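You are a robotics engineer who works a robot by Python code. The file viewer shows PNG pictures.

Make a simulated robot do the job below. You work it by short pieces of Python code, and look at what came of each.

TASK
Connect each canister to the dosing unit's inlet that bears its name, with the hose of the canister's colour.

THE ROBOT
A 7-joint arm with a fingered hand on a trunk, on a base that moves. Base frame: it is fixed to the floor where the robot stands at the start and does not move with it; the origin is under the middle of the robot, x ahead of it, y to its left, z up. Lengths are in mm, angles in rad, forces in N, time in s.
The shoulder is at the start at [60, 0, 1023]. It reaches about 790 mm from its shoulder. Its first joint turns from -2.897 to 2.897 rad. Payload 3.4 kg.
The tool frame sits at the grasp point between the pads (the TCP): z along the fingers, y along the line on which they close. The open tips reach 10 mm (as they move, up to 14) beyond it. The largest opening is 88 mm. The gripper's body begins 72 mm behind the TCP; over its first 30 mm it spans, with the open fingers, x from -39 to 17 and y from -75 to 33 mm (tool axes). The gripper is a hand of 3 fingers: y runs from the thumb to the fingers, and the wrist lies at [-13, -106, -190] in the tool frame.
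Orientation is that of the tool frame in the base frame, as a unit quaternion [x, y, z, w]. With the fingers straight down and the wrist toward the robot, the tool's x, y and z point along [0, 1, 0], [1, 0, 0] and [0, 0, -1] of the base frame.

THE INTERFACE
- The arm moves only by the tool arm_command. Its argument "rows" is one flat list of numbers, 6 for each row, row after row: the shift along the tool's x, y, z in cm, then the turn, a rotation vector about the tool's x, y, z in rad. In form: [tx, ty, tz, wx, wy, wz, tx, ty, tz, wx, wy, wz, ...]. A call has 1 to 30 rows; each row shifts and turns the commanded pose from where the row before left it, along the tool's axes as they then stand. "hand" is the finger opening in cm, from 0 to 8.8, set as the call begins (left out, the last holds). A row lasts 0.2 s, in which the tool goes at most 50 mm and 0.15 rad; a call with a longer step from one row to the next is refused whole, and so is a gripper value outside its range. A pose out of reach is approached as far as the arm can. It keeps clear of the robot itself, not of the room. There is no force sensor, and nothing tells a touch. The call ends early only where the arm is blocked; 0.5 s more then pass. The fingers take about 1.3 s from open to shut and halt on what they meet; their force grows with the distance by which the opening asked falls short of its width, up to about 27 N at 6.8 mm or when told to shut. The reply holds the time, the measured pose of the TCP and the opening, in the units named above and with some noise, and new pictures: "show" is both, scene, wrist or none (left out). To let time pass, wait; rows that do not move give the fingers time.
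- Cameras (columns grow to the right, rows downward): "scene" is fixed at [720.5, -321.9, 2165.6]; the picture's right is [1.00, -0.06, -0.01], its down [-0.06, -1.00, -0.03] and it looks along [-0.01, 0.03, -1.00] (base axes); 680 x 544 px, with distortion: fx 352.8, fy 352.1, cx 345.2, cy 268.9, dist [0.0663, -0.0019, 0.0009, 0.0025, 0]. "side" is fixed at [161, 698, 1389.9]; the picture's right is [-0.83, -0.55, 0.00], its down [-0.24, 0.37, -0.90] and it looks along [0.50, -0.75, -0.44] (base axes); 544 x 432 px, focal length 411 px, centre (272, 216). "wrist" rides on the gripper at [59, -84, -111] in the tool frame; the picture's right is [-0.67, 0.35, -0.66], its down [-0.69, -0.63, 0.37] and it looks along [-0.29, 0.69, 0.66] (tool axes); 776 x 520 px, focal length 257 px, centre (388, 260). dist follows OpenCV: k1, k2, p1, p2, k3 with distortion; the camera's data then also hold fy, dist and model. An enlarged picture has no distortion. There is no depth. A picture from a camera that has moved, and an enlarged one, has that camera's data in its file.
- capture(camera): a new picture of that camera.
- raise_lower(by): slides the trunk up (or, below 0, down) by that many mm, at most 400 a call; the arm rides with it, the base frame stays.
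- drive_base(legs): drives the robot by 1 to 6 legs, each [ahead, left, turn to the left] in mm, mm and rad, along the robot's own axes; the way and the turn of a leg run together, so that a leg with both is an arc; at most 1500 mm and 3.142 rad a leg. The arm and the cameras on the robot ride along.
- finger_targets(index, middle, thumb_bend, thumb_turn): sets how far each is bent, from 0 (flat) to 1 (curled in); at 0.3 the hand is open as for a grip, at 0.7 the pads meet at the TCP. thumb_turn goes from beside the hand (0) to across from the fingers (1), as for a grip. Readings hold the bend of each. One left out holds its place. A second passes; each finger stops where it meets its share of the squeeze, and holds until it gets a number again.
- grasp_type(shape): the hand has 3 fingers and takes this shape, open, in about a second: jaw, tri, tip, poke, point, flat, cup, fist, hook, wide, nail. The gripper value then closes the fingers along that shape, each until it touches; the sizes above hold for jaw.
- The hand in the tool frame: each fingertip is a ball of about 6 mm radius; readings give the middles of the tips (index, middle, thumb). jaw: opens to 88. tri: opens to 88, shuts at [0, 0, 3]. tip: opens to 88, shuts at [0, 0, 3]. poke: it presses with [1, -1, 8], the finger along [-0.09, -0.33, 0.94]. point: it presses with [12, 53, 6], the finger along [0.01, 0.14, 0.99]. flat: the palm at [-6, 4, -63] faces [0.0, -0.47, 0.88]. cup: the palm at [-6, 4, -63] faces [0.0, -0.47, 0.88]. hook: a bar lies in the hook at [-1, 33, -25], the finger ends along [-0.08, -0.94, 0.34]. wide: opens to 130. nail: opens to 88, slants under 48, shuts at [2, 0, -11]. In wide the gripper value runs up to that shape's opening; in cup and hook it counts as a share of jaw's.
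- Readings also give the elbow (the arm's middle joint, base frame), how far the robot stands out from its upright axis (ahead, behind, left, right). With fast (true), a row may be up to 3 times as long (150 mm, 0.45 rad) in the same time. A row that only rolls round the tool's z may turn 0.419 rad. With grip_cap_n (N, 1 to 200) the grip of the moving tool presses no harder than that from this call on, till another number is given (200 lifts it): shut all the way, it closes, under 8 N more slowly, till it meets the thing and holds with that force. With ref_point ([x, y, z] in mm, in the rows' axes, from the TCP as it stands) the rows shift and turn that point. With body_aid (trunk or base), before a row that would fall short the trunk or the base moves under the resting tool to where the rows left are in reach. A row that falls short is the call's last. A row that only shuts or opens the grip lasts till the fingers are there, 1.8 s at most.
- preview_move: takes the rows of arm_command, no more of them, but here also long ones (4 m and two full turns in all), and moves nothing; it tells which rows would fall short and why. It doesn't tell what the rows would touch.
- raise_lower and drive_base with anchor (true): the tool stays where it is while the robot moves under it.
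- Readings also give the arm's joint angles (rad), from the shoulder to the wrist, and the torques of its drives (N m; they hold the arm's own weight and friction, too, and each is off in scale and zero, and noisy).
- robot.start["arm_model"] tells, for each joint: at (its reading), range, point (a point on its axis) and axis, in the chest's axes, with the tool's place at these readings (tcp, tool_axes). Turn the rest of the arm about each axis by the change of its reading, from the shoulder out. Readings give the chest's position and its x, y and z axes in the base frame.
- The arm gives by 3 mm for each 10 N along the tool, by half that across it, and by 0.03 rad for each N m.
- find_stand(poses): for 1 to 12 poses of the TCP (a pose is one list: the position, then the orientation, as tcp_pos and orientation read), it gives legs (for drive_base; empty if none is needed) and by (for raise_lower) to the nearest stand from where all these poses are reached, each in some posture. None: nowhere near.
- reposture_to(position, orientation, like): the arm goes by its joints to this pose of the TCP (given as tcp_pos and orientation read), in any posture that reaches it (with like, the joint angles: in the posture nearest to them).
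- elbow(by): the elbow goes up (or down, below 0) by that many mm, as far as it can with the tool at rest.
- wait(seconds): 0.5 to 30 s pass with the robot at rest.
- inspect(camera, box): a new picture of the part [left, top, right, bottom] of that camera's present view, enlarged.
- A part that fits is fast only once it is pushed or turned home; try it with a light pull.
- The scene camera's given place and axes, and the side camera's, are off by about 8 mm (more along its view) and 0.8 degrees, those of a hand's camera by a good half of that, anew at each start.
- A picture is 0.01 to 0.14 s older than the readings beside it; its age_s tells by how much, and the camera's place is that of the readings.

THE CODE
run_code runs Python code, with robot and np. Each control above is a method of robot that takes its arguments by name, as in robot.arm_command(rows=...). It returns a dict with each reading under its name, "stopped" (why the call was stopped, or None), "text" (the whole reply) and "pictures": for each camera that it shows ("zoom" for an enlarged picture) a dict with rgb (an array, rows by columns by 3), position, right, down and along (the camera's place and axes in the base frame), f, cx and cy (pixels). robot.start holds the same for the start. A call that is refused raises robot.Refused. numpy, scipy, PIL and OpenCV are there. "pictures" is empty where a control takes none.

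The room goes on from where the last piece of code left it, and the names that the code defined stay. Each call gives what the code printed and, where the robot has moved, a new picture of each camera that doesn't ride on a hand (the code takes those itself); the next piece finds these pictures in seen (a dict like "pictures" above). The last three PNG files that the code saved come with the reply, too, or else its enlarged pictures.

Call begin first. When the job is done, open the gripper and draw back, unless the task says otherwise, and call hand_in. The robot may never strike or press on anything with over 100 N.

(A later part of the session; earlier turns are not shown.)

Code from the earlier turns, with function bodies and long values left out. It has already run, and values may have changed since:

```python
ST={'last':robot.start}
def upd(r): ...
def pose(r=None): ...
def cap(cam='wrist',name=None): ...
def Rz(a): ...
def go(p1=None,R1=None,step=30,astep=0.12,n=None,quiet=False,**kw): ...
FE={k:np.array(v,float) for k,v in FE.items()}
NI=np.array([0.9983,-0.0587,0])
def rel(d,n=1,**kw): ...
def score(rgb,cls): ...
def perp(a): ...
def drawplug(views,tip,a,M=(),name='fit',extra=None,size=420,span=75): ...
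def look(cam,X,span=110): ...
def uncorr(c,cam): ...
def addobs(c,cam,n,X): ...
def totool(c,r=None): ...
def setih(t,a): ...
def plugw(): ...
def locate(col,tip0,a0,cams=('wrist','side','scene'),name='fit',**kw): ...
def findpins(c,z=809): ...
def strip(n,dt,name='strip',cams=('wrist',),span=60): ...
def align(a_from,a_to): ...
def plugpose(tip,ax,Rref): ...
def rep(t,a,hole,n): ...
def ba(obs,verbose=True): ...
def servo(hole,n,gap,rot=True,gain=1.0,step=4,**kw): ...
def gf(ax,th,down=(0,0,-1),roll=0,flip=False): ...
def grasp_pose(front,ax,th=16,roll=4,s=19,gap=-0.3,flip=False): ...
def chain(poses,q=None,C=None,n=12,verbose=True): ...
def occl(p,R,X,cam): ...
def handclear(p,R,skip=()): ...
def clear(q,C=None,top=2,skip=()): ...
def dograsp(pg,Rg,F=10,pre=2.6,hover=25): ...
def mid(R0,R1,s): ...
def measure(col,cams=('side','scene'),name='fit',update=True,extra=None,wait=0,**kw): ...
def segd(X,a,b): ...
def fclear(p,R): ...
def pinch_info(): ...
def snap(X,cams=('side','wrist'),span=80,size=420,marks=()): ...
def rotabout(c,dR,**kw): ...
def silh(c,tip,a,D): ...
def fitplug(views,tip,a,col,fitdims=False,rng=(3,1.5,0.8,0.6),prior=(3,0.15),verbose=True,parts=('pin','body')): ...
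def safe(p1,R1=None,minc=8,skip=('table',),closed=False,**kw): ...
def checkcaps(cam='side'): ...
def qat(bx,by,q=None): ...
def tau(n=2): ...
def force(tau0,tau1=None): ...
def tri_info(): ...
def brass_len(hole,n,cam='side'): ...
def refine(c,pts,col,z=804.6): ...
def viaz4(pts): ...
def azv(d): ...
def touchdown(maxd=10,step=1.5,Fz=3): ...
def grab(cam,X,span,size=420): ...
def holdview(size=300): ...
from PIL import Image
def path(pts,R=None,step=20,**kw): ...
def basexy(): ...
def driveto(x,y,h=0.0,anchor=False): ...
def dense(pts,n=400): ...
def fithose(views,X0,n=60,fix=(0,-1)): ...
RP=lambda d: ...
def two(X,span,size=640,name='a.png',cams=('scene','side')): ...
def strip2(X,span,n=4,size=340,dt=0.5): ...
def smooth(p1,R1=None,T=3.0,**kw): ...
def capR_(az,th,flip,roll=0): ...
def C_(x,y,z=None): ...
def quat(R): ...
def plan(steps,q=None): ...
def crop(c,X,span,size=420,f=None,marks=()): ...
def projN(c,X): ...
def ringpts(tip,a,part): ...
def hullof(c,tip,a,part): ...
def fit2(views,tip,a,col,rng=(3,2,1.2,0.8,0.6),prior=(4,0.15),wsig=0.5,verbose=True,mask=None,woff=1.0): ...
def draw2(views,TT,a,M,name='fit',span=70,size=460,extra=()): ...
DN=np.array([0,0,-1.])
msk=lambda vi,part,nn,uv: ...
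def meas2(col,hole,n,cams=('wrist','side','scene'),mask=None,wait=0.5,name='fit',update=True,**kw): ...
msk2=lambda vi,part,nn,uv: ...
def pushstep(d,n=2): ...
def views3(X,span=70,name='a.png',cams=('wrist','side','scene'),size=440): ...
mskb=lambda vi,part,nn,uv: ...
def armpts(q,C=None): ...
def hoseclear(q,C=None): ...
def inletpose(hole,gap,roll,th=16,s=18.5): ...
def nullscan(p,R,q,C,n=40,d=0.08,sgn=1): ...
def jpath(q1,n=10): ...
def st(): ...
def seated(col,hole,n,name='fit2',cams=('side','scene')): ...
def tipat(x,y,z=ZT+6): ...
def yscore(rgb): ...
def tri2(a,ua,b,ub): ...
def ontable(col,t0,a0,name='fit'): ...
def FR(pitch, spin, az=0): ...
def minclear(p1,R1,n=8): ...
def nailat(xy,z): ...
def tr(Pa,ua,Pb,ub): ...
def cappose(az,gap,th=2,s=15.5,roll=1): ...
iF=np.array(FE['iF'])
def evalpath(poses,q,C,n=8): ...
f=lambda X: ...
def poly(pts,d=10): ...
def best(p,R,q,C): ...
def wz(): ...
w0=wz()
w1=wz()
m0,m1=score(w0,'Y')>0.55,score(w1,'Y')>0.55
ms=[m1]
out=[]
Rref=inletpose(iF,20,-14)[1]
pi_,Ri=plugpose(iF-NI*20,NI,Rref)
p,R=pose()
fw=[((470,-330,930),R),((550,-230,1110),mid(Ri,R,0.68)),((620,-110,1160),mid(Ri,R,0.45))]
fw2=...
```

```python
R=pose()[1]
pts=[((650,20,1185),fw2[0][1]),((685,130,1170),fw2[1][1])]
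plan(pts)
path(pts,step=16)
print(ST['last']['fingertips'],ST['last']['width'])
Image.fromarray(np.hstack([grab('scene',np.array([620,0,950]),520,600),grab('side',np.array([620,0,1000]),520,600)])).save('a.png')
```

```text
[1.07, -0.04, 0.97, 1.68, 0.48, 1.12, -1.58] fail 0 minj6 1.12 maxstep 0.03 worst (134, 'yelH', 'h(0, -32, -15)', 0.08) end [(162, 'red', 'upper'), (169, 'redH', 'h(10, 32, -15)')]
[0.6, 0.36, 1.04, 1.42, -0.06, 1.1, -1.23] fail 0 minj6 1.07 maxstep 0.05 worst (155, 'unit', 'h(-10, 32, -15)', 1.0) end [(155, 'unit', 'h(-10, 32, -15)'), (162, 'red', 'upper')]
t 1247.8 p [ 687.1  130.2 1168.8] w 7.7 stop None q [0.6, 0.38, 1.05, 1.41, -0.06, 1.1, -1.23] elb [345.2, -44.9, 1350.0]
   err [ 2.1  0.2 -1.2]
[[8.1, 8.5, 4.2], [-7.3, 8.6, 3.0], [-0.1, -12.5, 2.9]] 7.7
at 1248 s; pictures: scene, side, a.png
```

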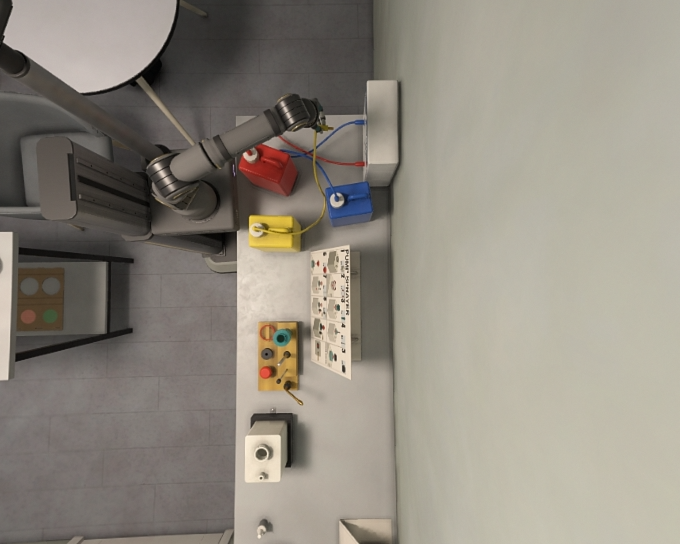

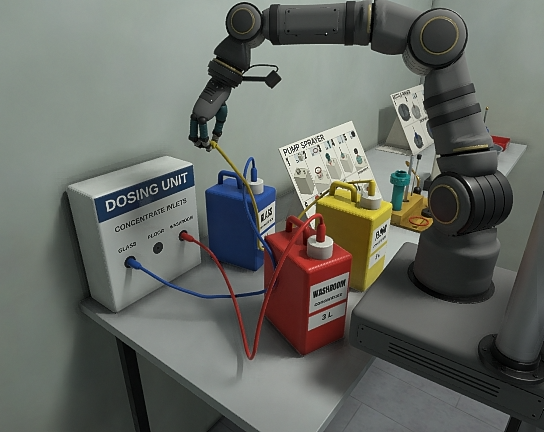

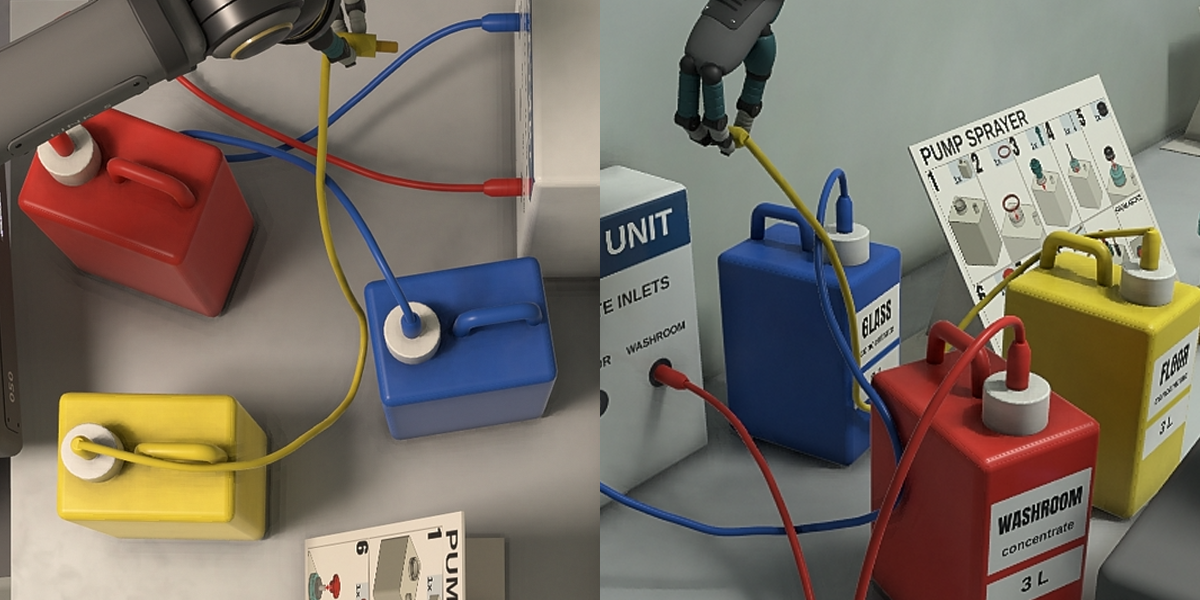

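```python
pts=[((715,178,1080),Ri),((745,180,990),Ri),(pi_+[-8,0,12],Ri),(pi_,Ri)]
plan(pts)
path(pts,step=14)
print(ST['last']['fingertips'],ST['last']['width'])
t,a,V=meas2('Y',iF,NI,rng=(5,3,2,1.2,0.8,0.6));tri_info()
Image.fromarray(np.hstack([grab('scene',np.array([680,80,950]),440,600),grab('side',np.array([700,100,970]),400,600)])).save('a.png')
```

```text
[0.34, 0.59, 0.92, 1.41, -0.26, 0.91, -1.13] fail 0 minj6 0.91 maxstep 0.02 worst (98, 'unit', 'h(-10, 32, -15)', 1.0) end [(98, 'unit', 'h(-10, 32, -15)'), (139, 'redH', 'h(63, -94, -120)')]
[0.25, 0.79, 0.81, 1.39, -0.36, 0.75, -1.14] fail 0 minj6 0.75 maxstep 0.02 worst (68, 'unit', 'h(-10, 32, -15)', 1.0) end [(68, 'unit', 'h(-10, 32, -15)'), (90, 'redH', 'h(63, -94, -120)')]
[0.2, 0.95, 0.74, 1.32, -0.42, 0.66, -1.17] fail 0 minj6 0.66 maxstep 0.01 worst (50, 'unit', 'h(-10, 32, -15)', 1.0) end [(50, 'unit', 'h(-10, 32, -15)'), (71, 'red', 'h(63, -94, -120)')]
[0.18, 1.0, 0.73, 1.27, -0.43, 0.67, -1.18] fail 0 minj6 0.66 maxstep 0.00 worst (42, 'unit', 'h(-10, 32, -15)', 0.92) end [(42, 'unit', 'h(-10, 32, -15)'), (75, 'red', 'h(63, -94, -120)')]
t 1252.8 p [771.  176.8 915.7] w 7.7 stop None q [0.18, 1.0, 0.73, 1.27, -0.44, 0.67, -1.17] elb [467.8, -27.3, 1233.2]
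   err [-0.  -0.8  0.7]
[[8.1, 8.5, 4.2], [-7.2, 9.0, 2.6], [-0.1, -12.5, 2.9]] 7.7
tip [805.8 171.9 905.6] axis [0.985, -0.061, -0.164] n [33, 29, 64] med 0.46 sd [0.1, 0.15, 0.26] [0.3, 0.4] woff [-0.45, -0.7]
in hand [-30.3   0.5  20.6] [-0.891, 0.058, 0.45] w 7.7
gap 20.0 lat -1.6 -4.6  ang -0.2 -9.4
(s 25.1 beyond 2.6) (s 12.2 beyond -5.7) (s 19.6 beyond -2.3) theta 26.7 yaw 3.3 w 7.7
at 1253 s; pictures: scene, side, fit.png, a.png
```

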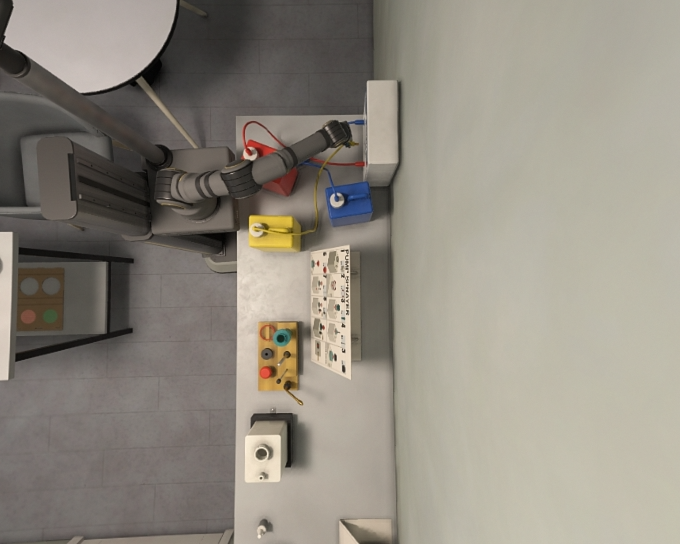

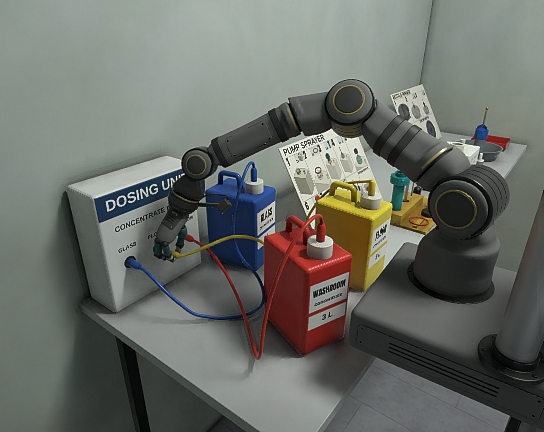

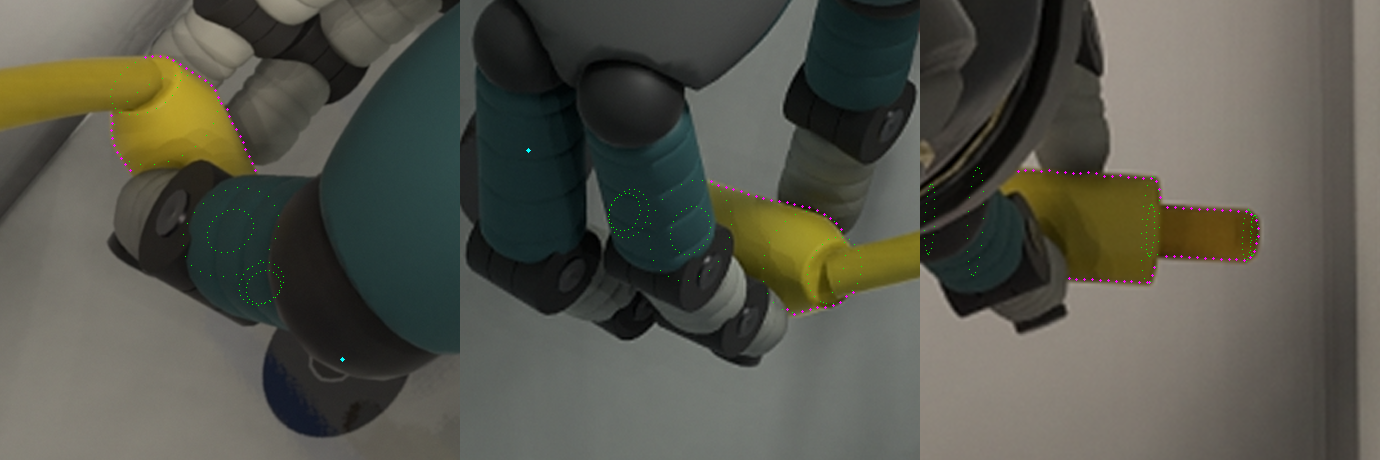

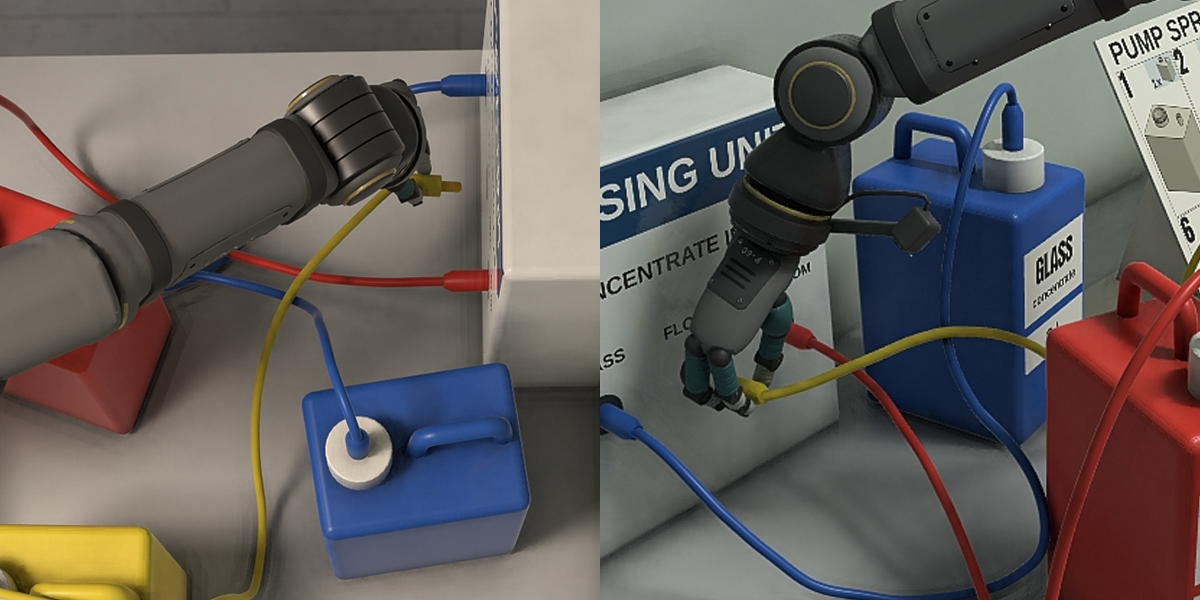

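```python
pp,Rp=plugpose(iF-NI*7,NI,pose()[1])
plan([(pp,Rp),plugpose(iF+NI*16,NI,pose()[1])])
go(pp,Rp,step=5,astep=0.04,quiet=True)
t,a,V=meas2('Y',iF,NI,wait=0.3);tri_info()
```

```text
[0.17, 0.92, 0.67, 1.41, -0.51, 0.44, -1.12] fail 0 minj6 0.44 maxstep 0.02 worst (31, 'unit', 'h(-10, 32, -15)', 1.0) end [(31, 'unit', 'h(-10, 32, -15)'), (66, 'red', 'h(63, -94, -120)')]
[0.15, 1.01, 0.68, 1.27, -0.5, 0.51, -1.17] fail 0 minj6 0.44 maxstep 0.01 worst (8, 'unit', 'h(-10, 32, -15)', 1.0) end [(8, 'unit', 'h(-10, 32, -15)'), (88, 'blue', 'h(63, -94, -120)')]
Traceback (most recent call last):
  File "code272", line 4, in <module>
    t,a,V=meas2('Y',iF,NI,wait=0.3);tri_info()
          ~~~~~^^^^^^^^^^^^^^^^^^^^
  File "code148", line 5, in meas2
    if wait: upd(robot.wait(seconds=wait))
                 ~~~~~~~~~~^^^^^^^^^^^^^^
Refused: 0.3 is not a number from 0.5 to 30
at 1255 s; pictures: scene, side
```

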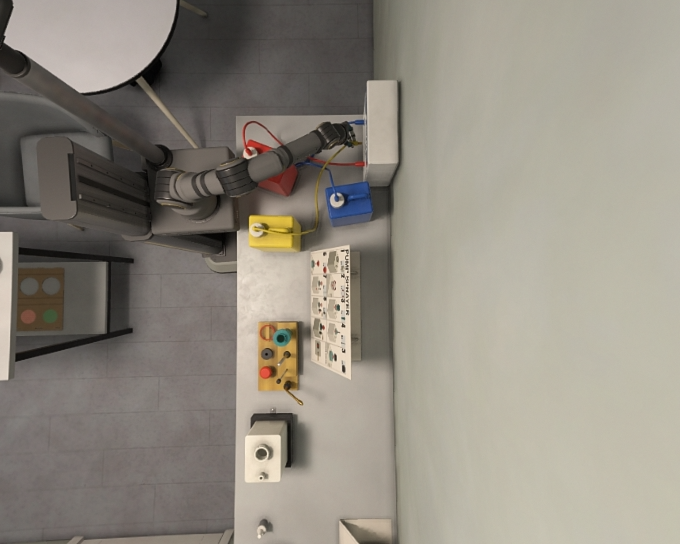

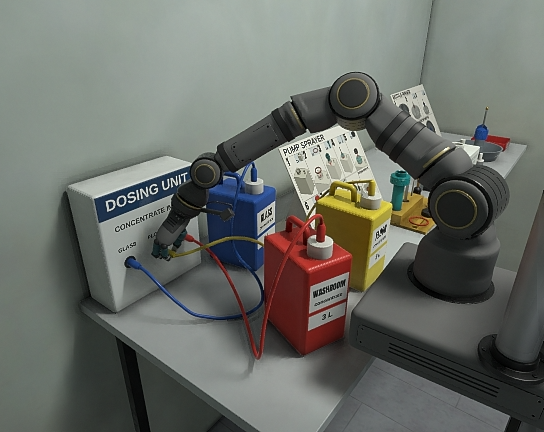

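```python
t,a,V=meas2('Y',iF,NI,wait=0);tri_info();print(ST['last']['fingertips'])
```

```text
tip [818.3 172.2 909.8] axis [0.998, -0.056, -0.033] n [27, 27, 74] med 0.40 sd [0.08, 0.15, 0.26] [0.3, 0.4] woff [0.38, 0.77]
in hand [-29.7  -0.2  21.2] [-0.879, 0.064, 0.473] w 7.7
gap 7.6 lat -0.6 -0.5  ang 0.1 -1.9
(s 24.7 beyond 2.9) (s 11.9 beyond -5.7) (s 19.4 beyond -2.1) theta 28.2 yaw 3.7 w 7.7
[[8.1, 8.5, 4.2], [-7.2, 9.0, 2.6], [-0.1, -12.5, 2.9]]
at 1255 s; pictures: fit.png
```

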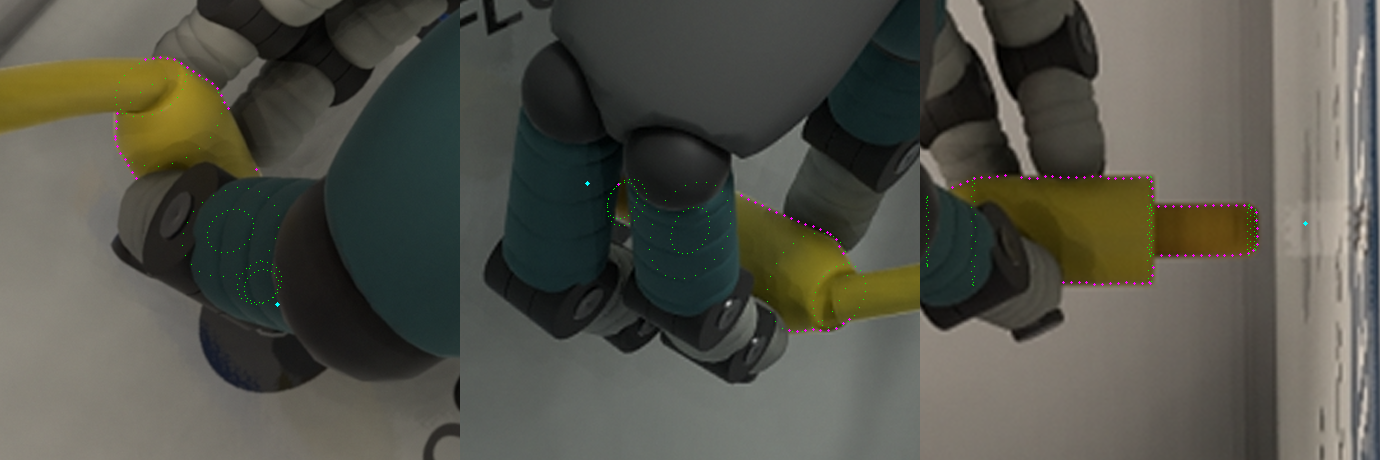

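```python
servo(iF,NI,2.5,rot=True,gain=0.9)
t,a,V=meas2('Y',iF,NI,wait=0);tri_info();print(ST['last']['fingertips'])
```

```text
tip [823.  172.8 910.3] axis [0.998, -0.062, 0.006] n [29, 26, 72] med 0.34 sd [0.12, 0.16, 0.36] [0.4, 0.5] woff [-0.54, 0.04]
in hand [-29.7   0.   22. ] [-0.88, 0.059, 0.472] w 7.7
gap 2.9 lat 0.2 0.1  ang -0.2 0.3
(s 25.1 beyond 2.2) (s 12.4 beyond -6.4) (s 19.8 beyond -2.8) theta 28.2 yaw 3.4 w 7.7
[[8.1, 8.5, 4.2], [-7.2, 9.0, 2.6], [-0.1, -12.5, 2.9]]
at 1257 s; pictures: scene, side, fit.png
```

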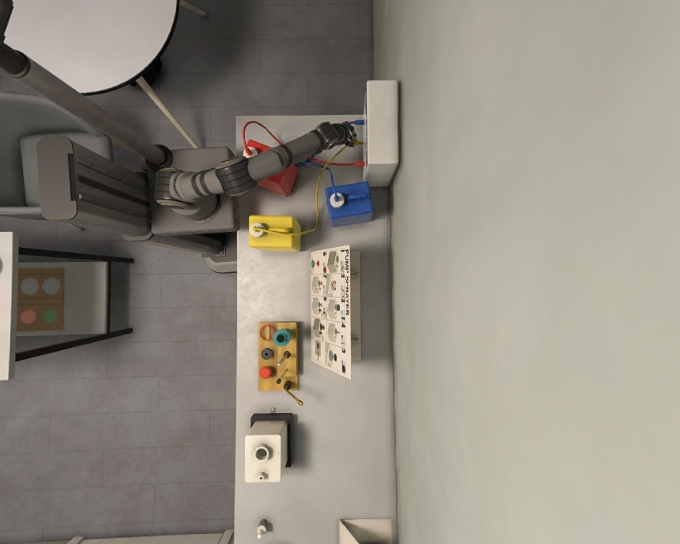

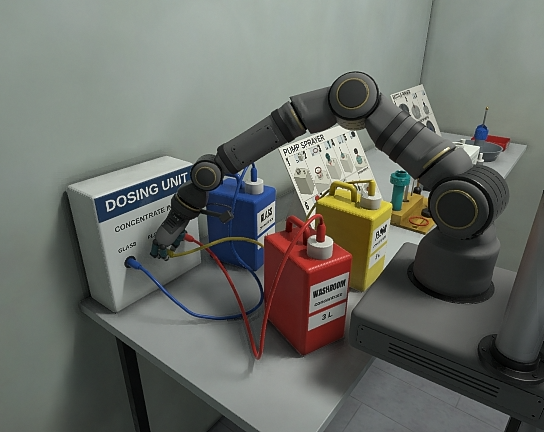

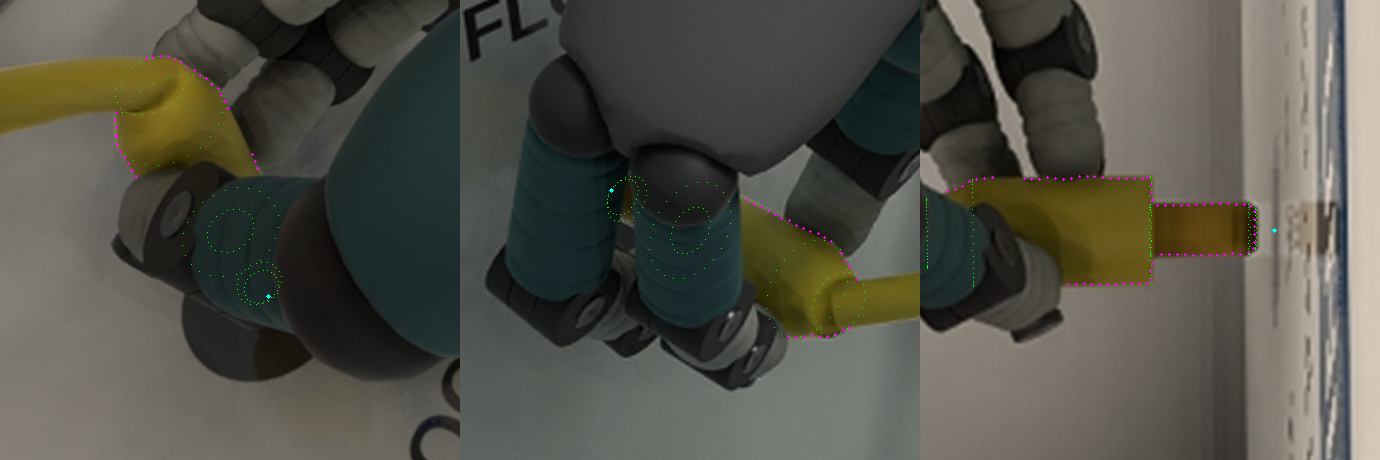

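```python
tau0=tau(1)
for i in range(3):
    F=pushstep(NI*3)
    if F@NI>4: break
t,a,V=meas2('Y',iF,NI,wait=0,mask=mskb);tri_info();print(ST['last']['fingertips'])
```

```text
p [789.6 176.9 914.6] tip [825.8 171.3 910.1] F [-0.2 -0.2  0.5] 7.7
p [793.  176.2 914.7] tip [829.2 170.6 910.2] F [ 0.1 -0.6  1.1] 7.7
p [796.1 176.8 914.7] tip [832.3 171.2 910.3] F [ 4.1 -0.6  0.5] 7.7
tip [830.9 172.1 909.6] axis [0.998, -0.053, -0.028] n [26, 28, 40] med 0.30 sd [0.11, 0.22, 0.34] [0.4, 0.5] woff [-0.71, -0.53]
in hand [-28.1   0.8  21.7] [-0.863, 0.075, 0.5] w 7.7
gap -5.0 lat -0.0 -0.6  ang 0.3 -1.6
(s 24.4 beyond 3.2) (s 11.5 beyond -6.6) (s 18.9 beyond -2.5) theta 30.0 yaw 4.3 w 7.7
[[9.1, 9.1, 3.8], [-7.0, 9.2, 1.8], [0.0, -13.3, 2.4]]
at 1261 s; pictures: scene, side, fit.png
```

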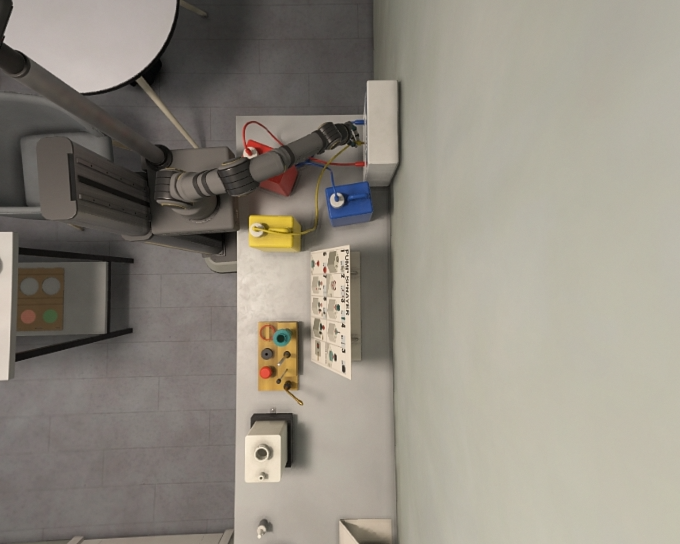

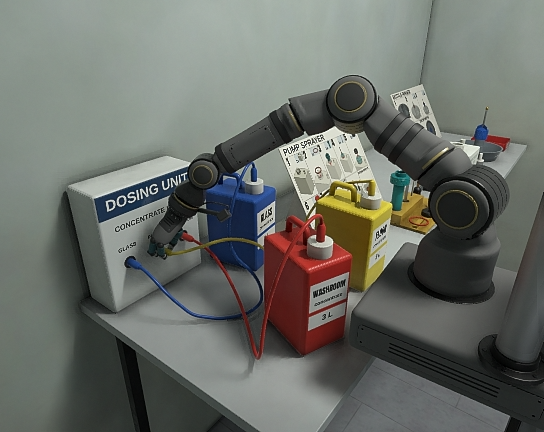

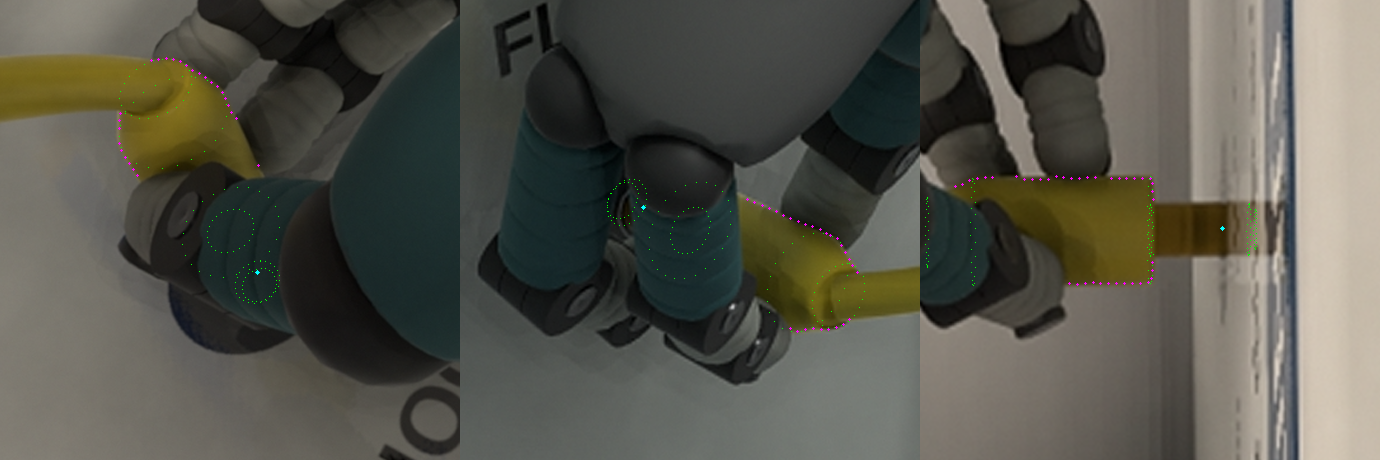

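```python
F=pushstep(NI*3+[0,0,-0.6])
F=pushstep(NI*3)
t,a,V=meas2('Y',iF,NI,wait=0,mask=mskb);tri_info();print(ST['last']['fingertips'])
```

```text
p [796.5 175.7 915. ] tip [831.3 171.  909.9] F [ 4.3 -0.2 -0.1] 7.8
p [800.1 176.1 914.8] tip [834.9 171.4 909.7] F [ 5.5  0.3 -0.8] 7.7
tip [835.  171.8 909.9] axis [0.999, -0.052, -0.002] n [30, 28, 42] med 0.32 sd [0.12, 0.19, 0.32] [0.4, 0.5] woff [-0.41, 0.39]
in hand [-28.3   1.2  21.5] [-0.876, 0.07, 0.477] w 7.7
gap -9.2 lat -0.0 -0.4  ang 0.4 -0.1
(s 24.7 beyond 2.8) (s 10.2 beyond -7.4) (s 20.1 beyond -2.4) theta 28.5 yaw 4.0 w 7.7
[[9.3, 7.7, 4.2], [-8.3, 9.4, 2.1], [1.4, -12.8, 2.5]]
at 1264 s; pictures: scene, side, fit.png
```

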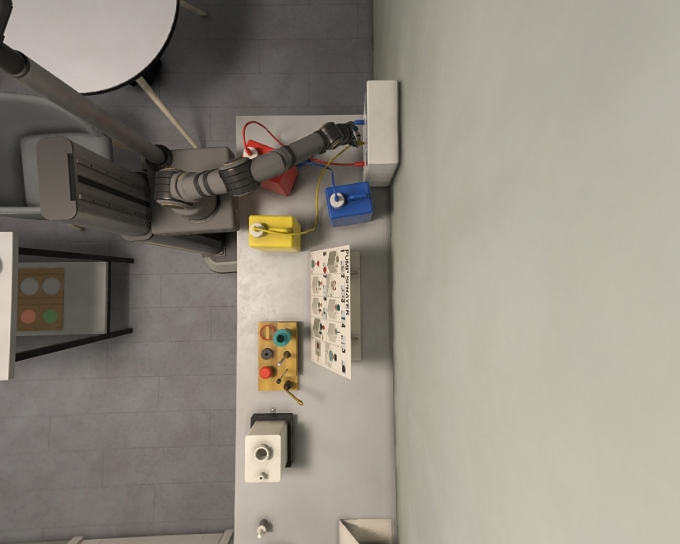

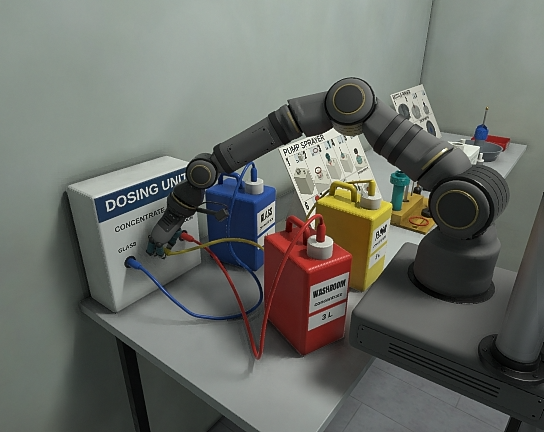

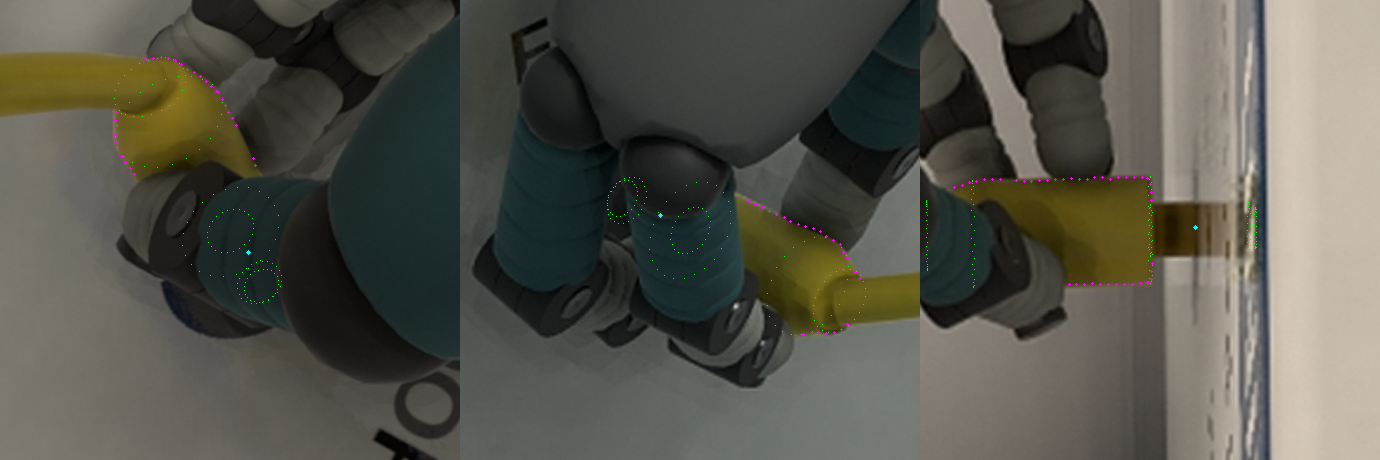

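```python
first=True
for i in range(4):
    if first: r=upd(robot.arm_command(rows=[0.0]*6,grip_cap_n=20));first=False
    F=pushstep(NI*3);print(ST['last']['fingertips'])
    if F@NI>19 or (plugw()[0]-iF)@NI>16.5: break
t,a,V=meas2('Y',iF,NI,wait=0,mask=mskb);tri_info()
```

```text
p [801.2 176.6 914.4] tip [836.1 172.3 909.4] F [ 9.7  0.7 -1.9] 6.6
[[8.7, 7.4, 3.9], [-7.1, 7.8, 2.3], [1.0, -13.6, 2.9]]
p [804.  178.  913.9] tip [838.9 173.8 908.8] F [15.5 -0.1 -2.5] 6.7
[[9.7, 8.4, 3.9], [-6.6, 9.9, 1.7], [2.6, -13.2, 2.3]]
p [806.2 175.  914.5] tip [841.1 170.7 909.5] F [13.2 -0.1 -2. ] 6.7
[[9.7, 8.4, 3.9], [-6.6, 9.9, 1.7], [2.6, -13.2, 2.3]]
p [808.6 175.8 915.5] tip [843.5 171.5 910.5] F [16.3  0.5 -2.7] 6.7
[[9.7, 8.4, 3.9], [-6.6, 9.9, 1.7], [2.6, -13.2, 2.3]]
tip [841.9 171.  911.2] axis [0.997, -0.079, 0.026] n [32, 32, 34] med 0.41 sd [0.2, 0.22, 0.31] [0.3, 0.5] woff [-0.49, -0.34]
in hand [-27.2   0.3  20.3] [-0.889, 0.035, 0.457] w 6.7
gap -16.1 lat -0.5 0.9  ang -1.2 1.5
(s 24.0 beyond 2.3) (s 10.5 beyond -7.1) (s 19.2 beyond -2.3) theta 27.2 yaw 2.0 w 6.7
at 1270 s; pictures: scene, side, fit.png
```

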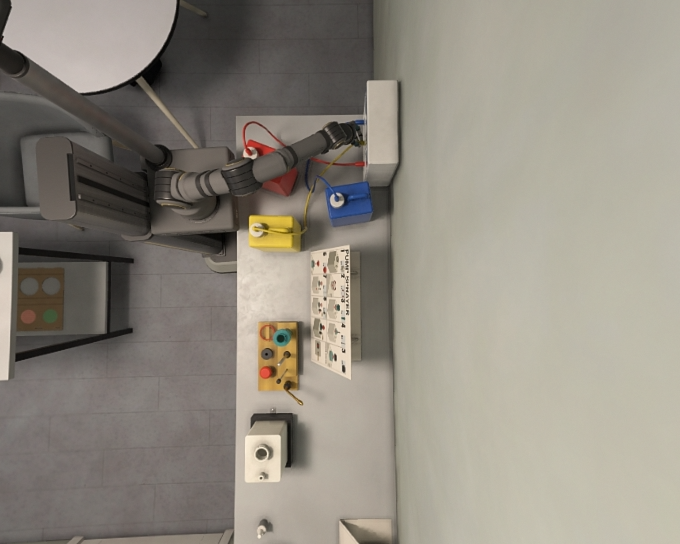

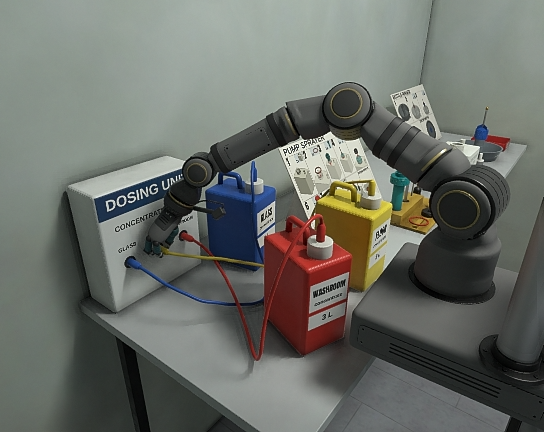

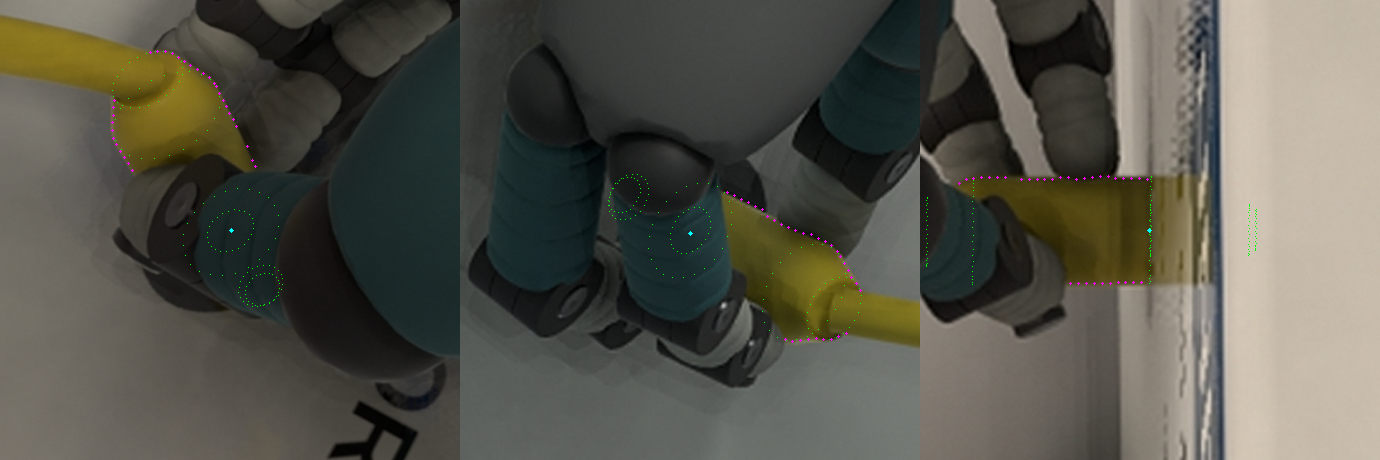

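```python
F=pushstep(NI*1.2+[0,0,0.3])
for i in range(8):
    F=pushstep(-NI*(2.4 if F@NI>6 else 1.3))
    if F@NI<-3.5: break
t,a,V=meas2('Y',iF,NI,wait=0,mask=mskb);tri_info()
```

```text
p [808.8 175.8 915.6] tip [842.1 171.  911.3] F [19.7  0.9 -2.8] 6.7
p [808.5 175.6 915.6] tip [841.8 170.8 911.3] F [14.  -0.1 -2.4] 6.7
p [807.7 176.8 914.8] tip [841.  171.9 910.6] F [ 8.   0.8 -2.2] 6.6
p [806.2 176.1 913.8] tip [839.5 171.2 909.8] F [ 3.3 -0.2 -1.2] 6.6
p [806.  176.  913.9] tip [839.3 171.1 909.9] F [-1.4 -1.8 -0.1] 6.6
p [806.1 175.6 914.7] tip [839.5 170.7 910.7] F [-6.3 -1.8 -0.3] 6.6
tip [842.1 171.2 910.3] axis [0.998, -0.059, 0.001] n [31, 28, 36] med 0.47 sd [0.2, 0.31, 0.61] [0.6, 0.8] woff [-1.31, -1.23]
in hand [-29.3   1.2  21.7] [-0.874, 0.065, 0.482] w 6.6
gap -16.2 lat -0.3 0.0  ang -0.0 0.1
(s 25.3 beyond 2.9) (s 12.3 beyond -5.2) (s 20.3 beyond -3.8) theta 28.8 yaw 3.7 w 6.6
at 1276 s; pictures: scene, side, fit.png
```

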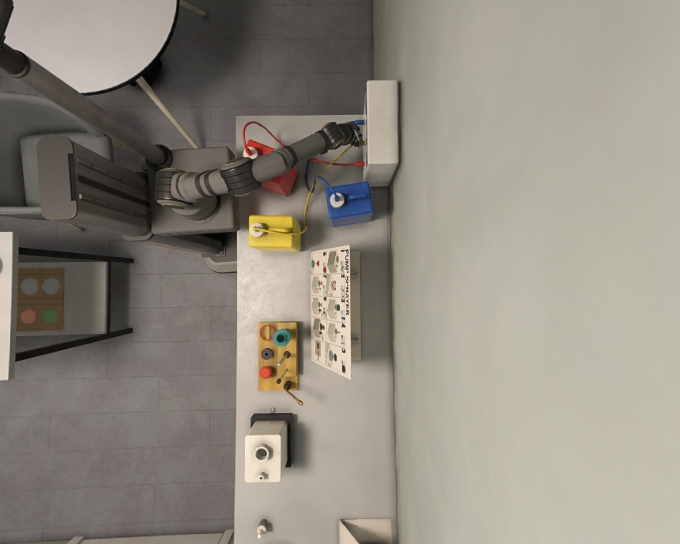

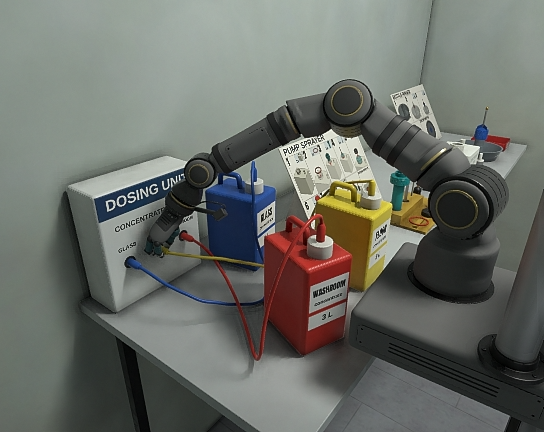

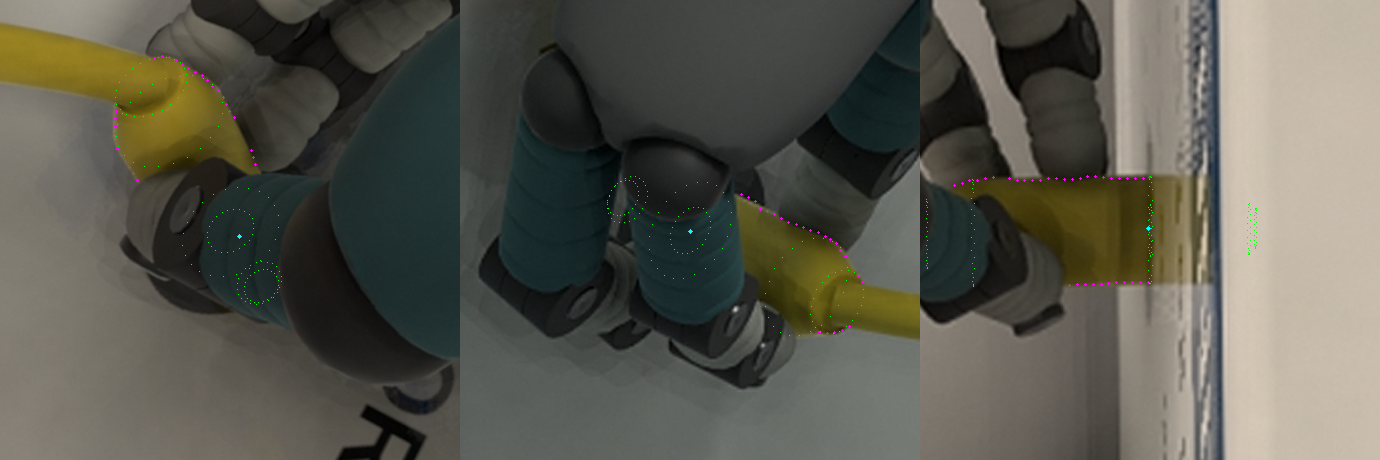

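```python
F=pushstep(NI*1.8)
r=upd(robot.arm_command(rows=[0.0]*6*4,hand=2.8));print(r['fingertips'])
p,R=pose()
pts=[(p-R[:,2]*12+[0,0,18],R),(p+[-50,8,90],R),(np.array([690,215,1140.]),R)]
plan(pts)
path(pts[:2],step=8)
path(pts[2:],step=20)
seated('Y',iF,NI)
Image.fromarray(np.hstack([grab('scene',np.array([630,50,920]),560,640),grab('side',np.array([640,80,950]),560,640)])).save('a.png')
```

```text
p [806.2 176.5 912.9] tip [842.2 172.1 908.4] F [-0.3 -1.1 -2.5] 6.7
[[8.4, 19.5, 3.6], [-6.5, 20.1, 3.0], [0.9, -21.5, 2.3]]
[0.16, 0.92, 0.69, 1.33, -0.5, 0.49, -1.15] fail 0 minj6 0.46 maxstep 0.01 worst (8, 'unit', 'h(-10, 32, -15)', 0.08) end [(14, 'unit', 'h(-10, 32, -15)'), (85, 'red', 'h(63, -94, -120)')]
[0.24, 0.67, 0.77, 1.54, -0.43, 0.52, -1.09] fail 0 minj6 0.49 maxstep 0.02 worst (18, 'unit', 'h(-10, 32, -15)', 0.08) end [(59, 'unit', 'h(-10, 32, -15)'), (82, 'redH', 'h(63, -94, -120)')]
[0.35, 0.33, 0.97, 1.56, -0.24, 0.78, -1.06] fail 0 minj6 0.53 maxstep 0.03 worst (64, 'unit', 'h(-10, 32, -15)', 0.08) end [(142, 'unit', 'h(-10, 32, -15)'), (160, 'red', 'upper')]
t 1282.8 p [ 756.9  185.  1002.9] w 30.7 stop None q [0.24, 0.68, 0.76, 1.53, -0.43, 0.52, -1.09] elb [421.4, -26.8, 1299.9]
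   err [ 0.3  0.  -0.8]
t 1284.9 p [ 691.3  213.2 1142. ] w 30.7 stop None q [0.33, 0.34, 0.95, 1.54, -0.23, 0.79, -1.06] elb [345.9, -14.3, 1353.1]
   err [ 1.3 -1.8  2. ]
tip [842.1 171.1 911.1] axis [0.998, -0.06, 0.034] n [50, 68] med 0.41 sd [0.08, 0.14, 0.2] [0.2, 0.3] woff [0.0, 0.0]
gap -16.2 lat -0.3 0.9  ang -0.1 2.0
at 1285 s; pictures: scene, side, fit2.png, a.png
```

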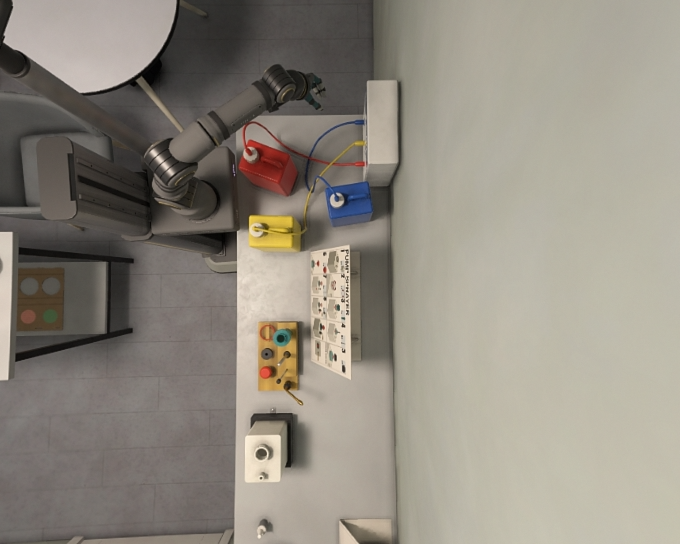

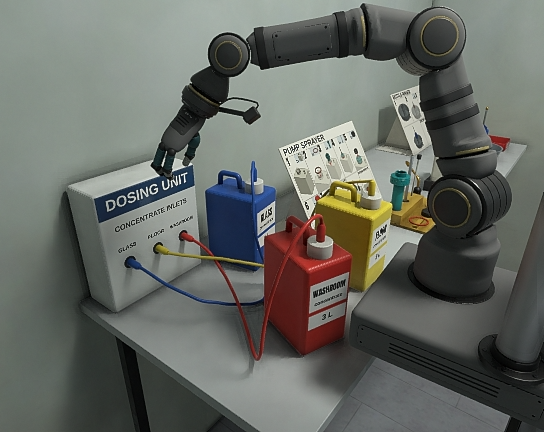

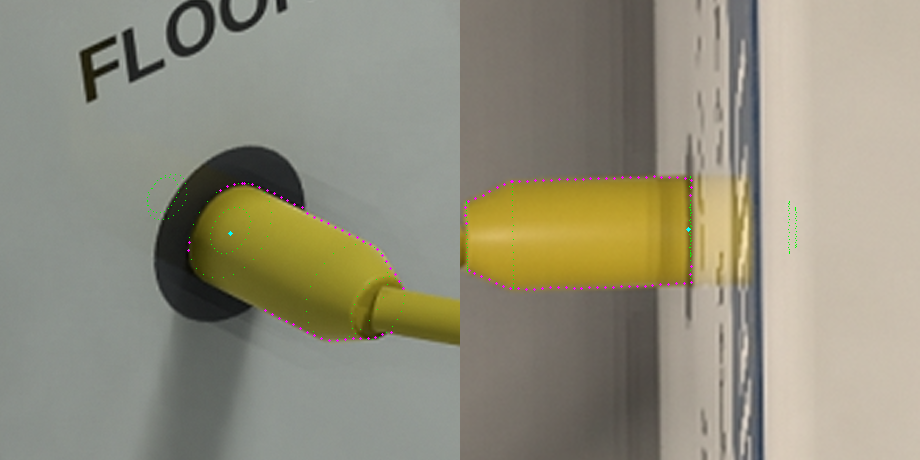

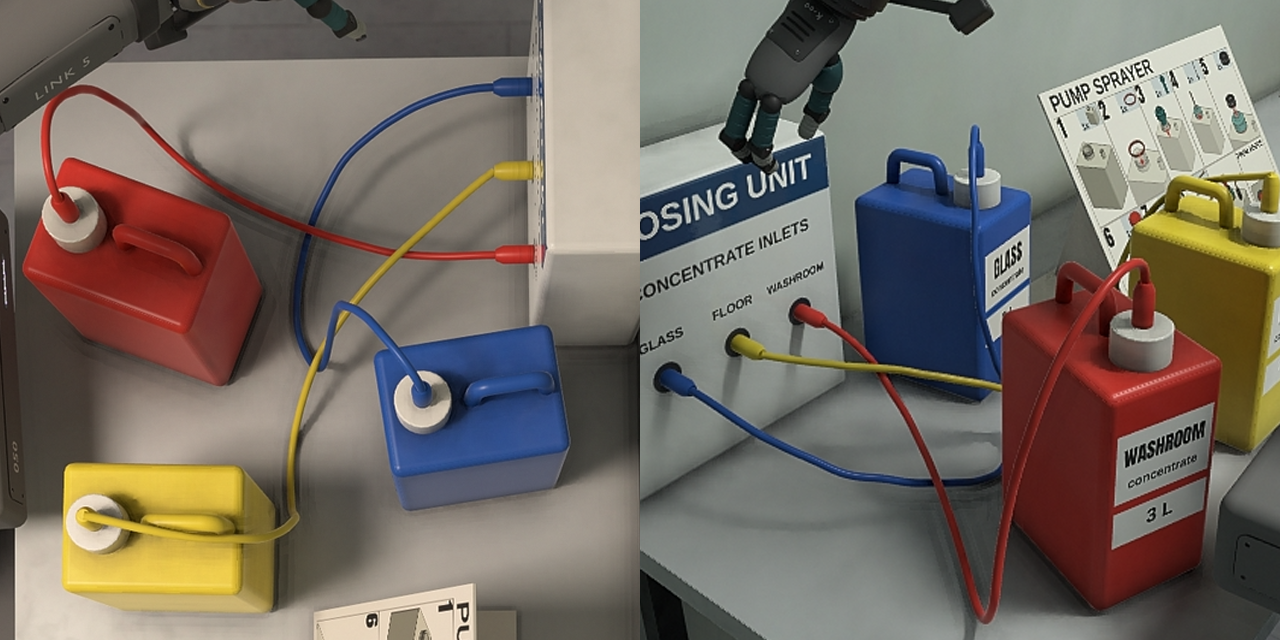

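```python
ims=[]
for col,k,n in [('B','iG',NI),('Y','iF',NI),('R','iW',NI),('B','cB',DN),('Y','cY',DN),('R','cR',DN)]:
    print(col,k,end=' ');seated(col,np.array(FE[k]),n,name='tmp');ims.append(np.array(Image.open('tmp.png').resize((600,300))))
Image.fromarray(np.vstack([np.hstack(ims[:3]),np.hstack(ims[3:])])).save('a.png')
A=robot.start['pictures']['scene']['rgb'];B=cap('scene')['rgb']
Image.fromarray(np.hstack([A[60:544,220:420],B[60:544,220:420]])).resize((1000,1210),Image.LANCZOS).save('b.png')
```

```text
B iG tip [846.7 245.9 911.3] axis [0.998, -0.064, 0.03] n [49, 67] med 0.86 sd [0.11, 0.19, 0.25] [0.3, 0.5] woff [0.0, 0.0]
gap -16.3 lat -0.1 1.0  ang -0.3 1.7
Y iF tip [842.1 171.1 911.2] axis [0.998, -0.06, 0.036] n [50, 68] med 0.46 sd [0.08, 0.13, 0.19] [0.2, 0.3] woff [0.0, 0.0]
gap -16.2 lat -0.3 0.9  ang -0.0 2.1
R iW tip [837.4  97.  909.8] axis [0.999, -0.052, 0.007] n [52, 66] med 0.40 sd [0.09, 0.14, 0.24] [0.2, 0.4] woff [0.0, 0.0]
gap -15.9 lat 0.5 -0.2  ang 0.4 0.4
B cB tip [ 716.3  -51.3 1010.6] axis [0.007, -0.017, -1.0] n [62, 34] med 0.47 sd [0.46, 0.63, 0.16] [1.0, 0.6] woff [0.0, 0.0]
gap -16.5 lat 0.3 0.9  ang 0.4 1.0
Y cY tip [ 447.5 -130.  1010.8] axis [-0.01, -0.008, -1.0] n [63, 43] med 0.41 sd [0.15, 0.17, 0.11] [0.3, 0.2] woff [0.0, 0.0]
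gap -16.2 lat -0.1 0.2  ang -0.6 0.5
R cR tip [ 444.5  119.3 1010.8] axis [0.006, -0.01, -1.0] n [58, 50] med 0.32 sd [0.16, 0.25, 0.11] [0.4, 0.2] woff [0.0, 0.0]
gap -16.4 lat 0.2 0.3  ang 0.3 0.6
at 1285 s; pictures: tmp.png, a.png, b.png
```

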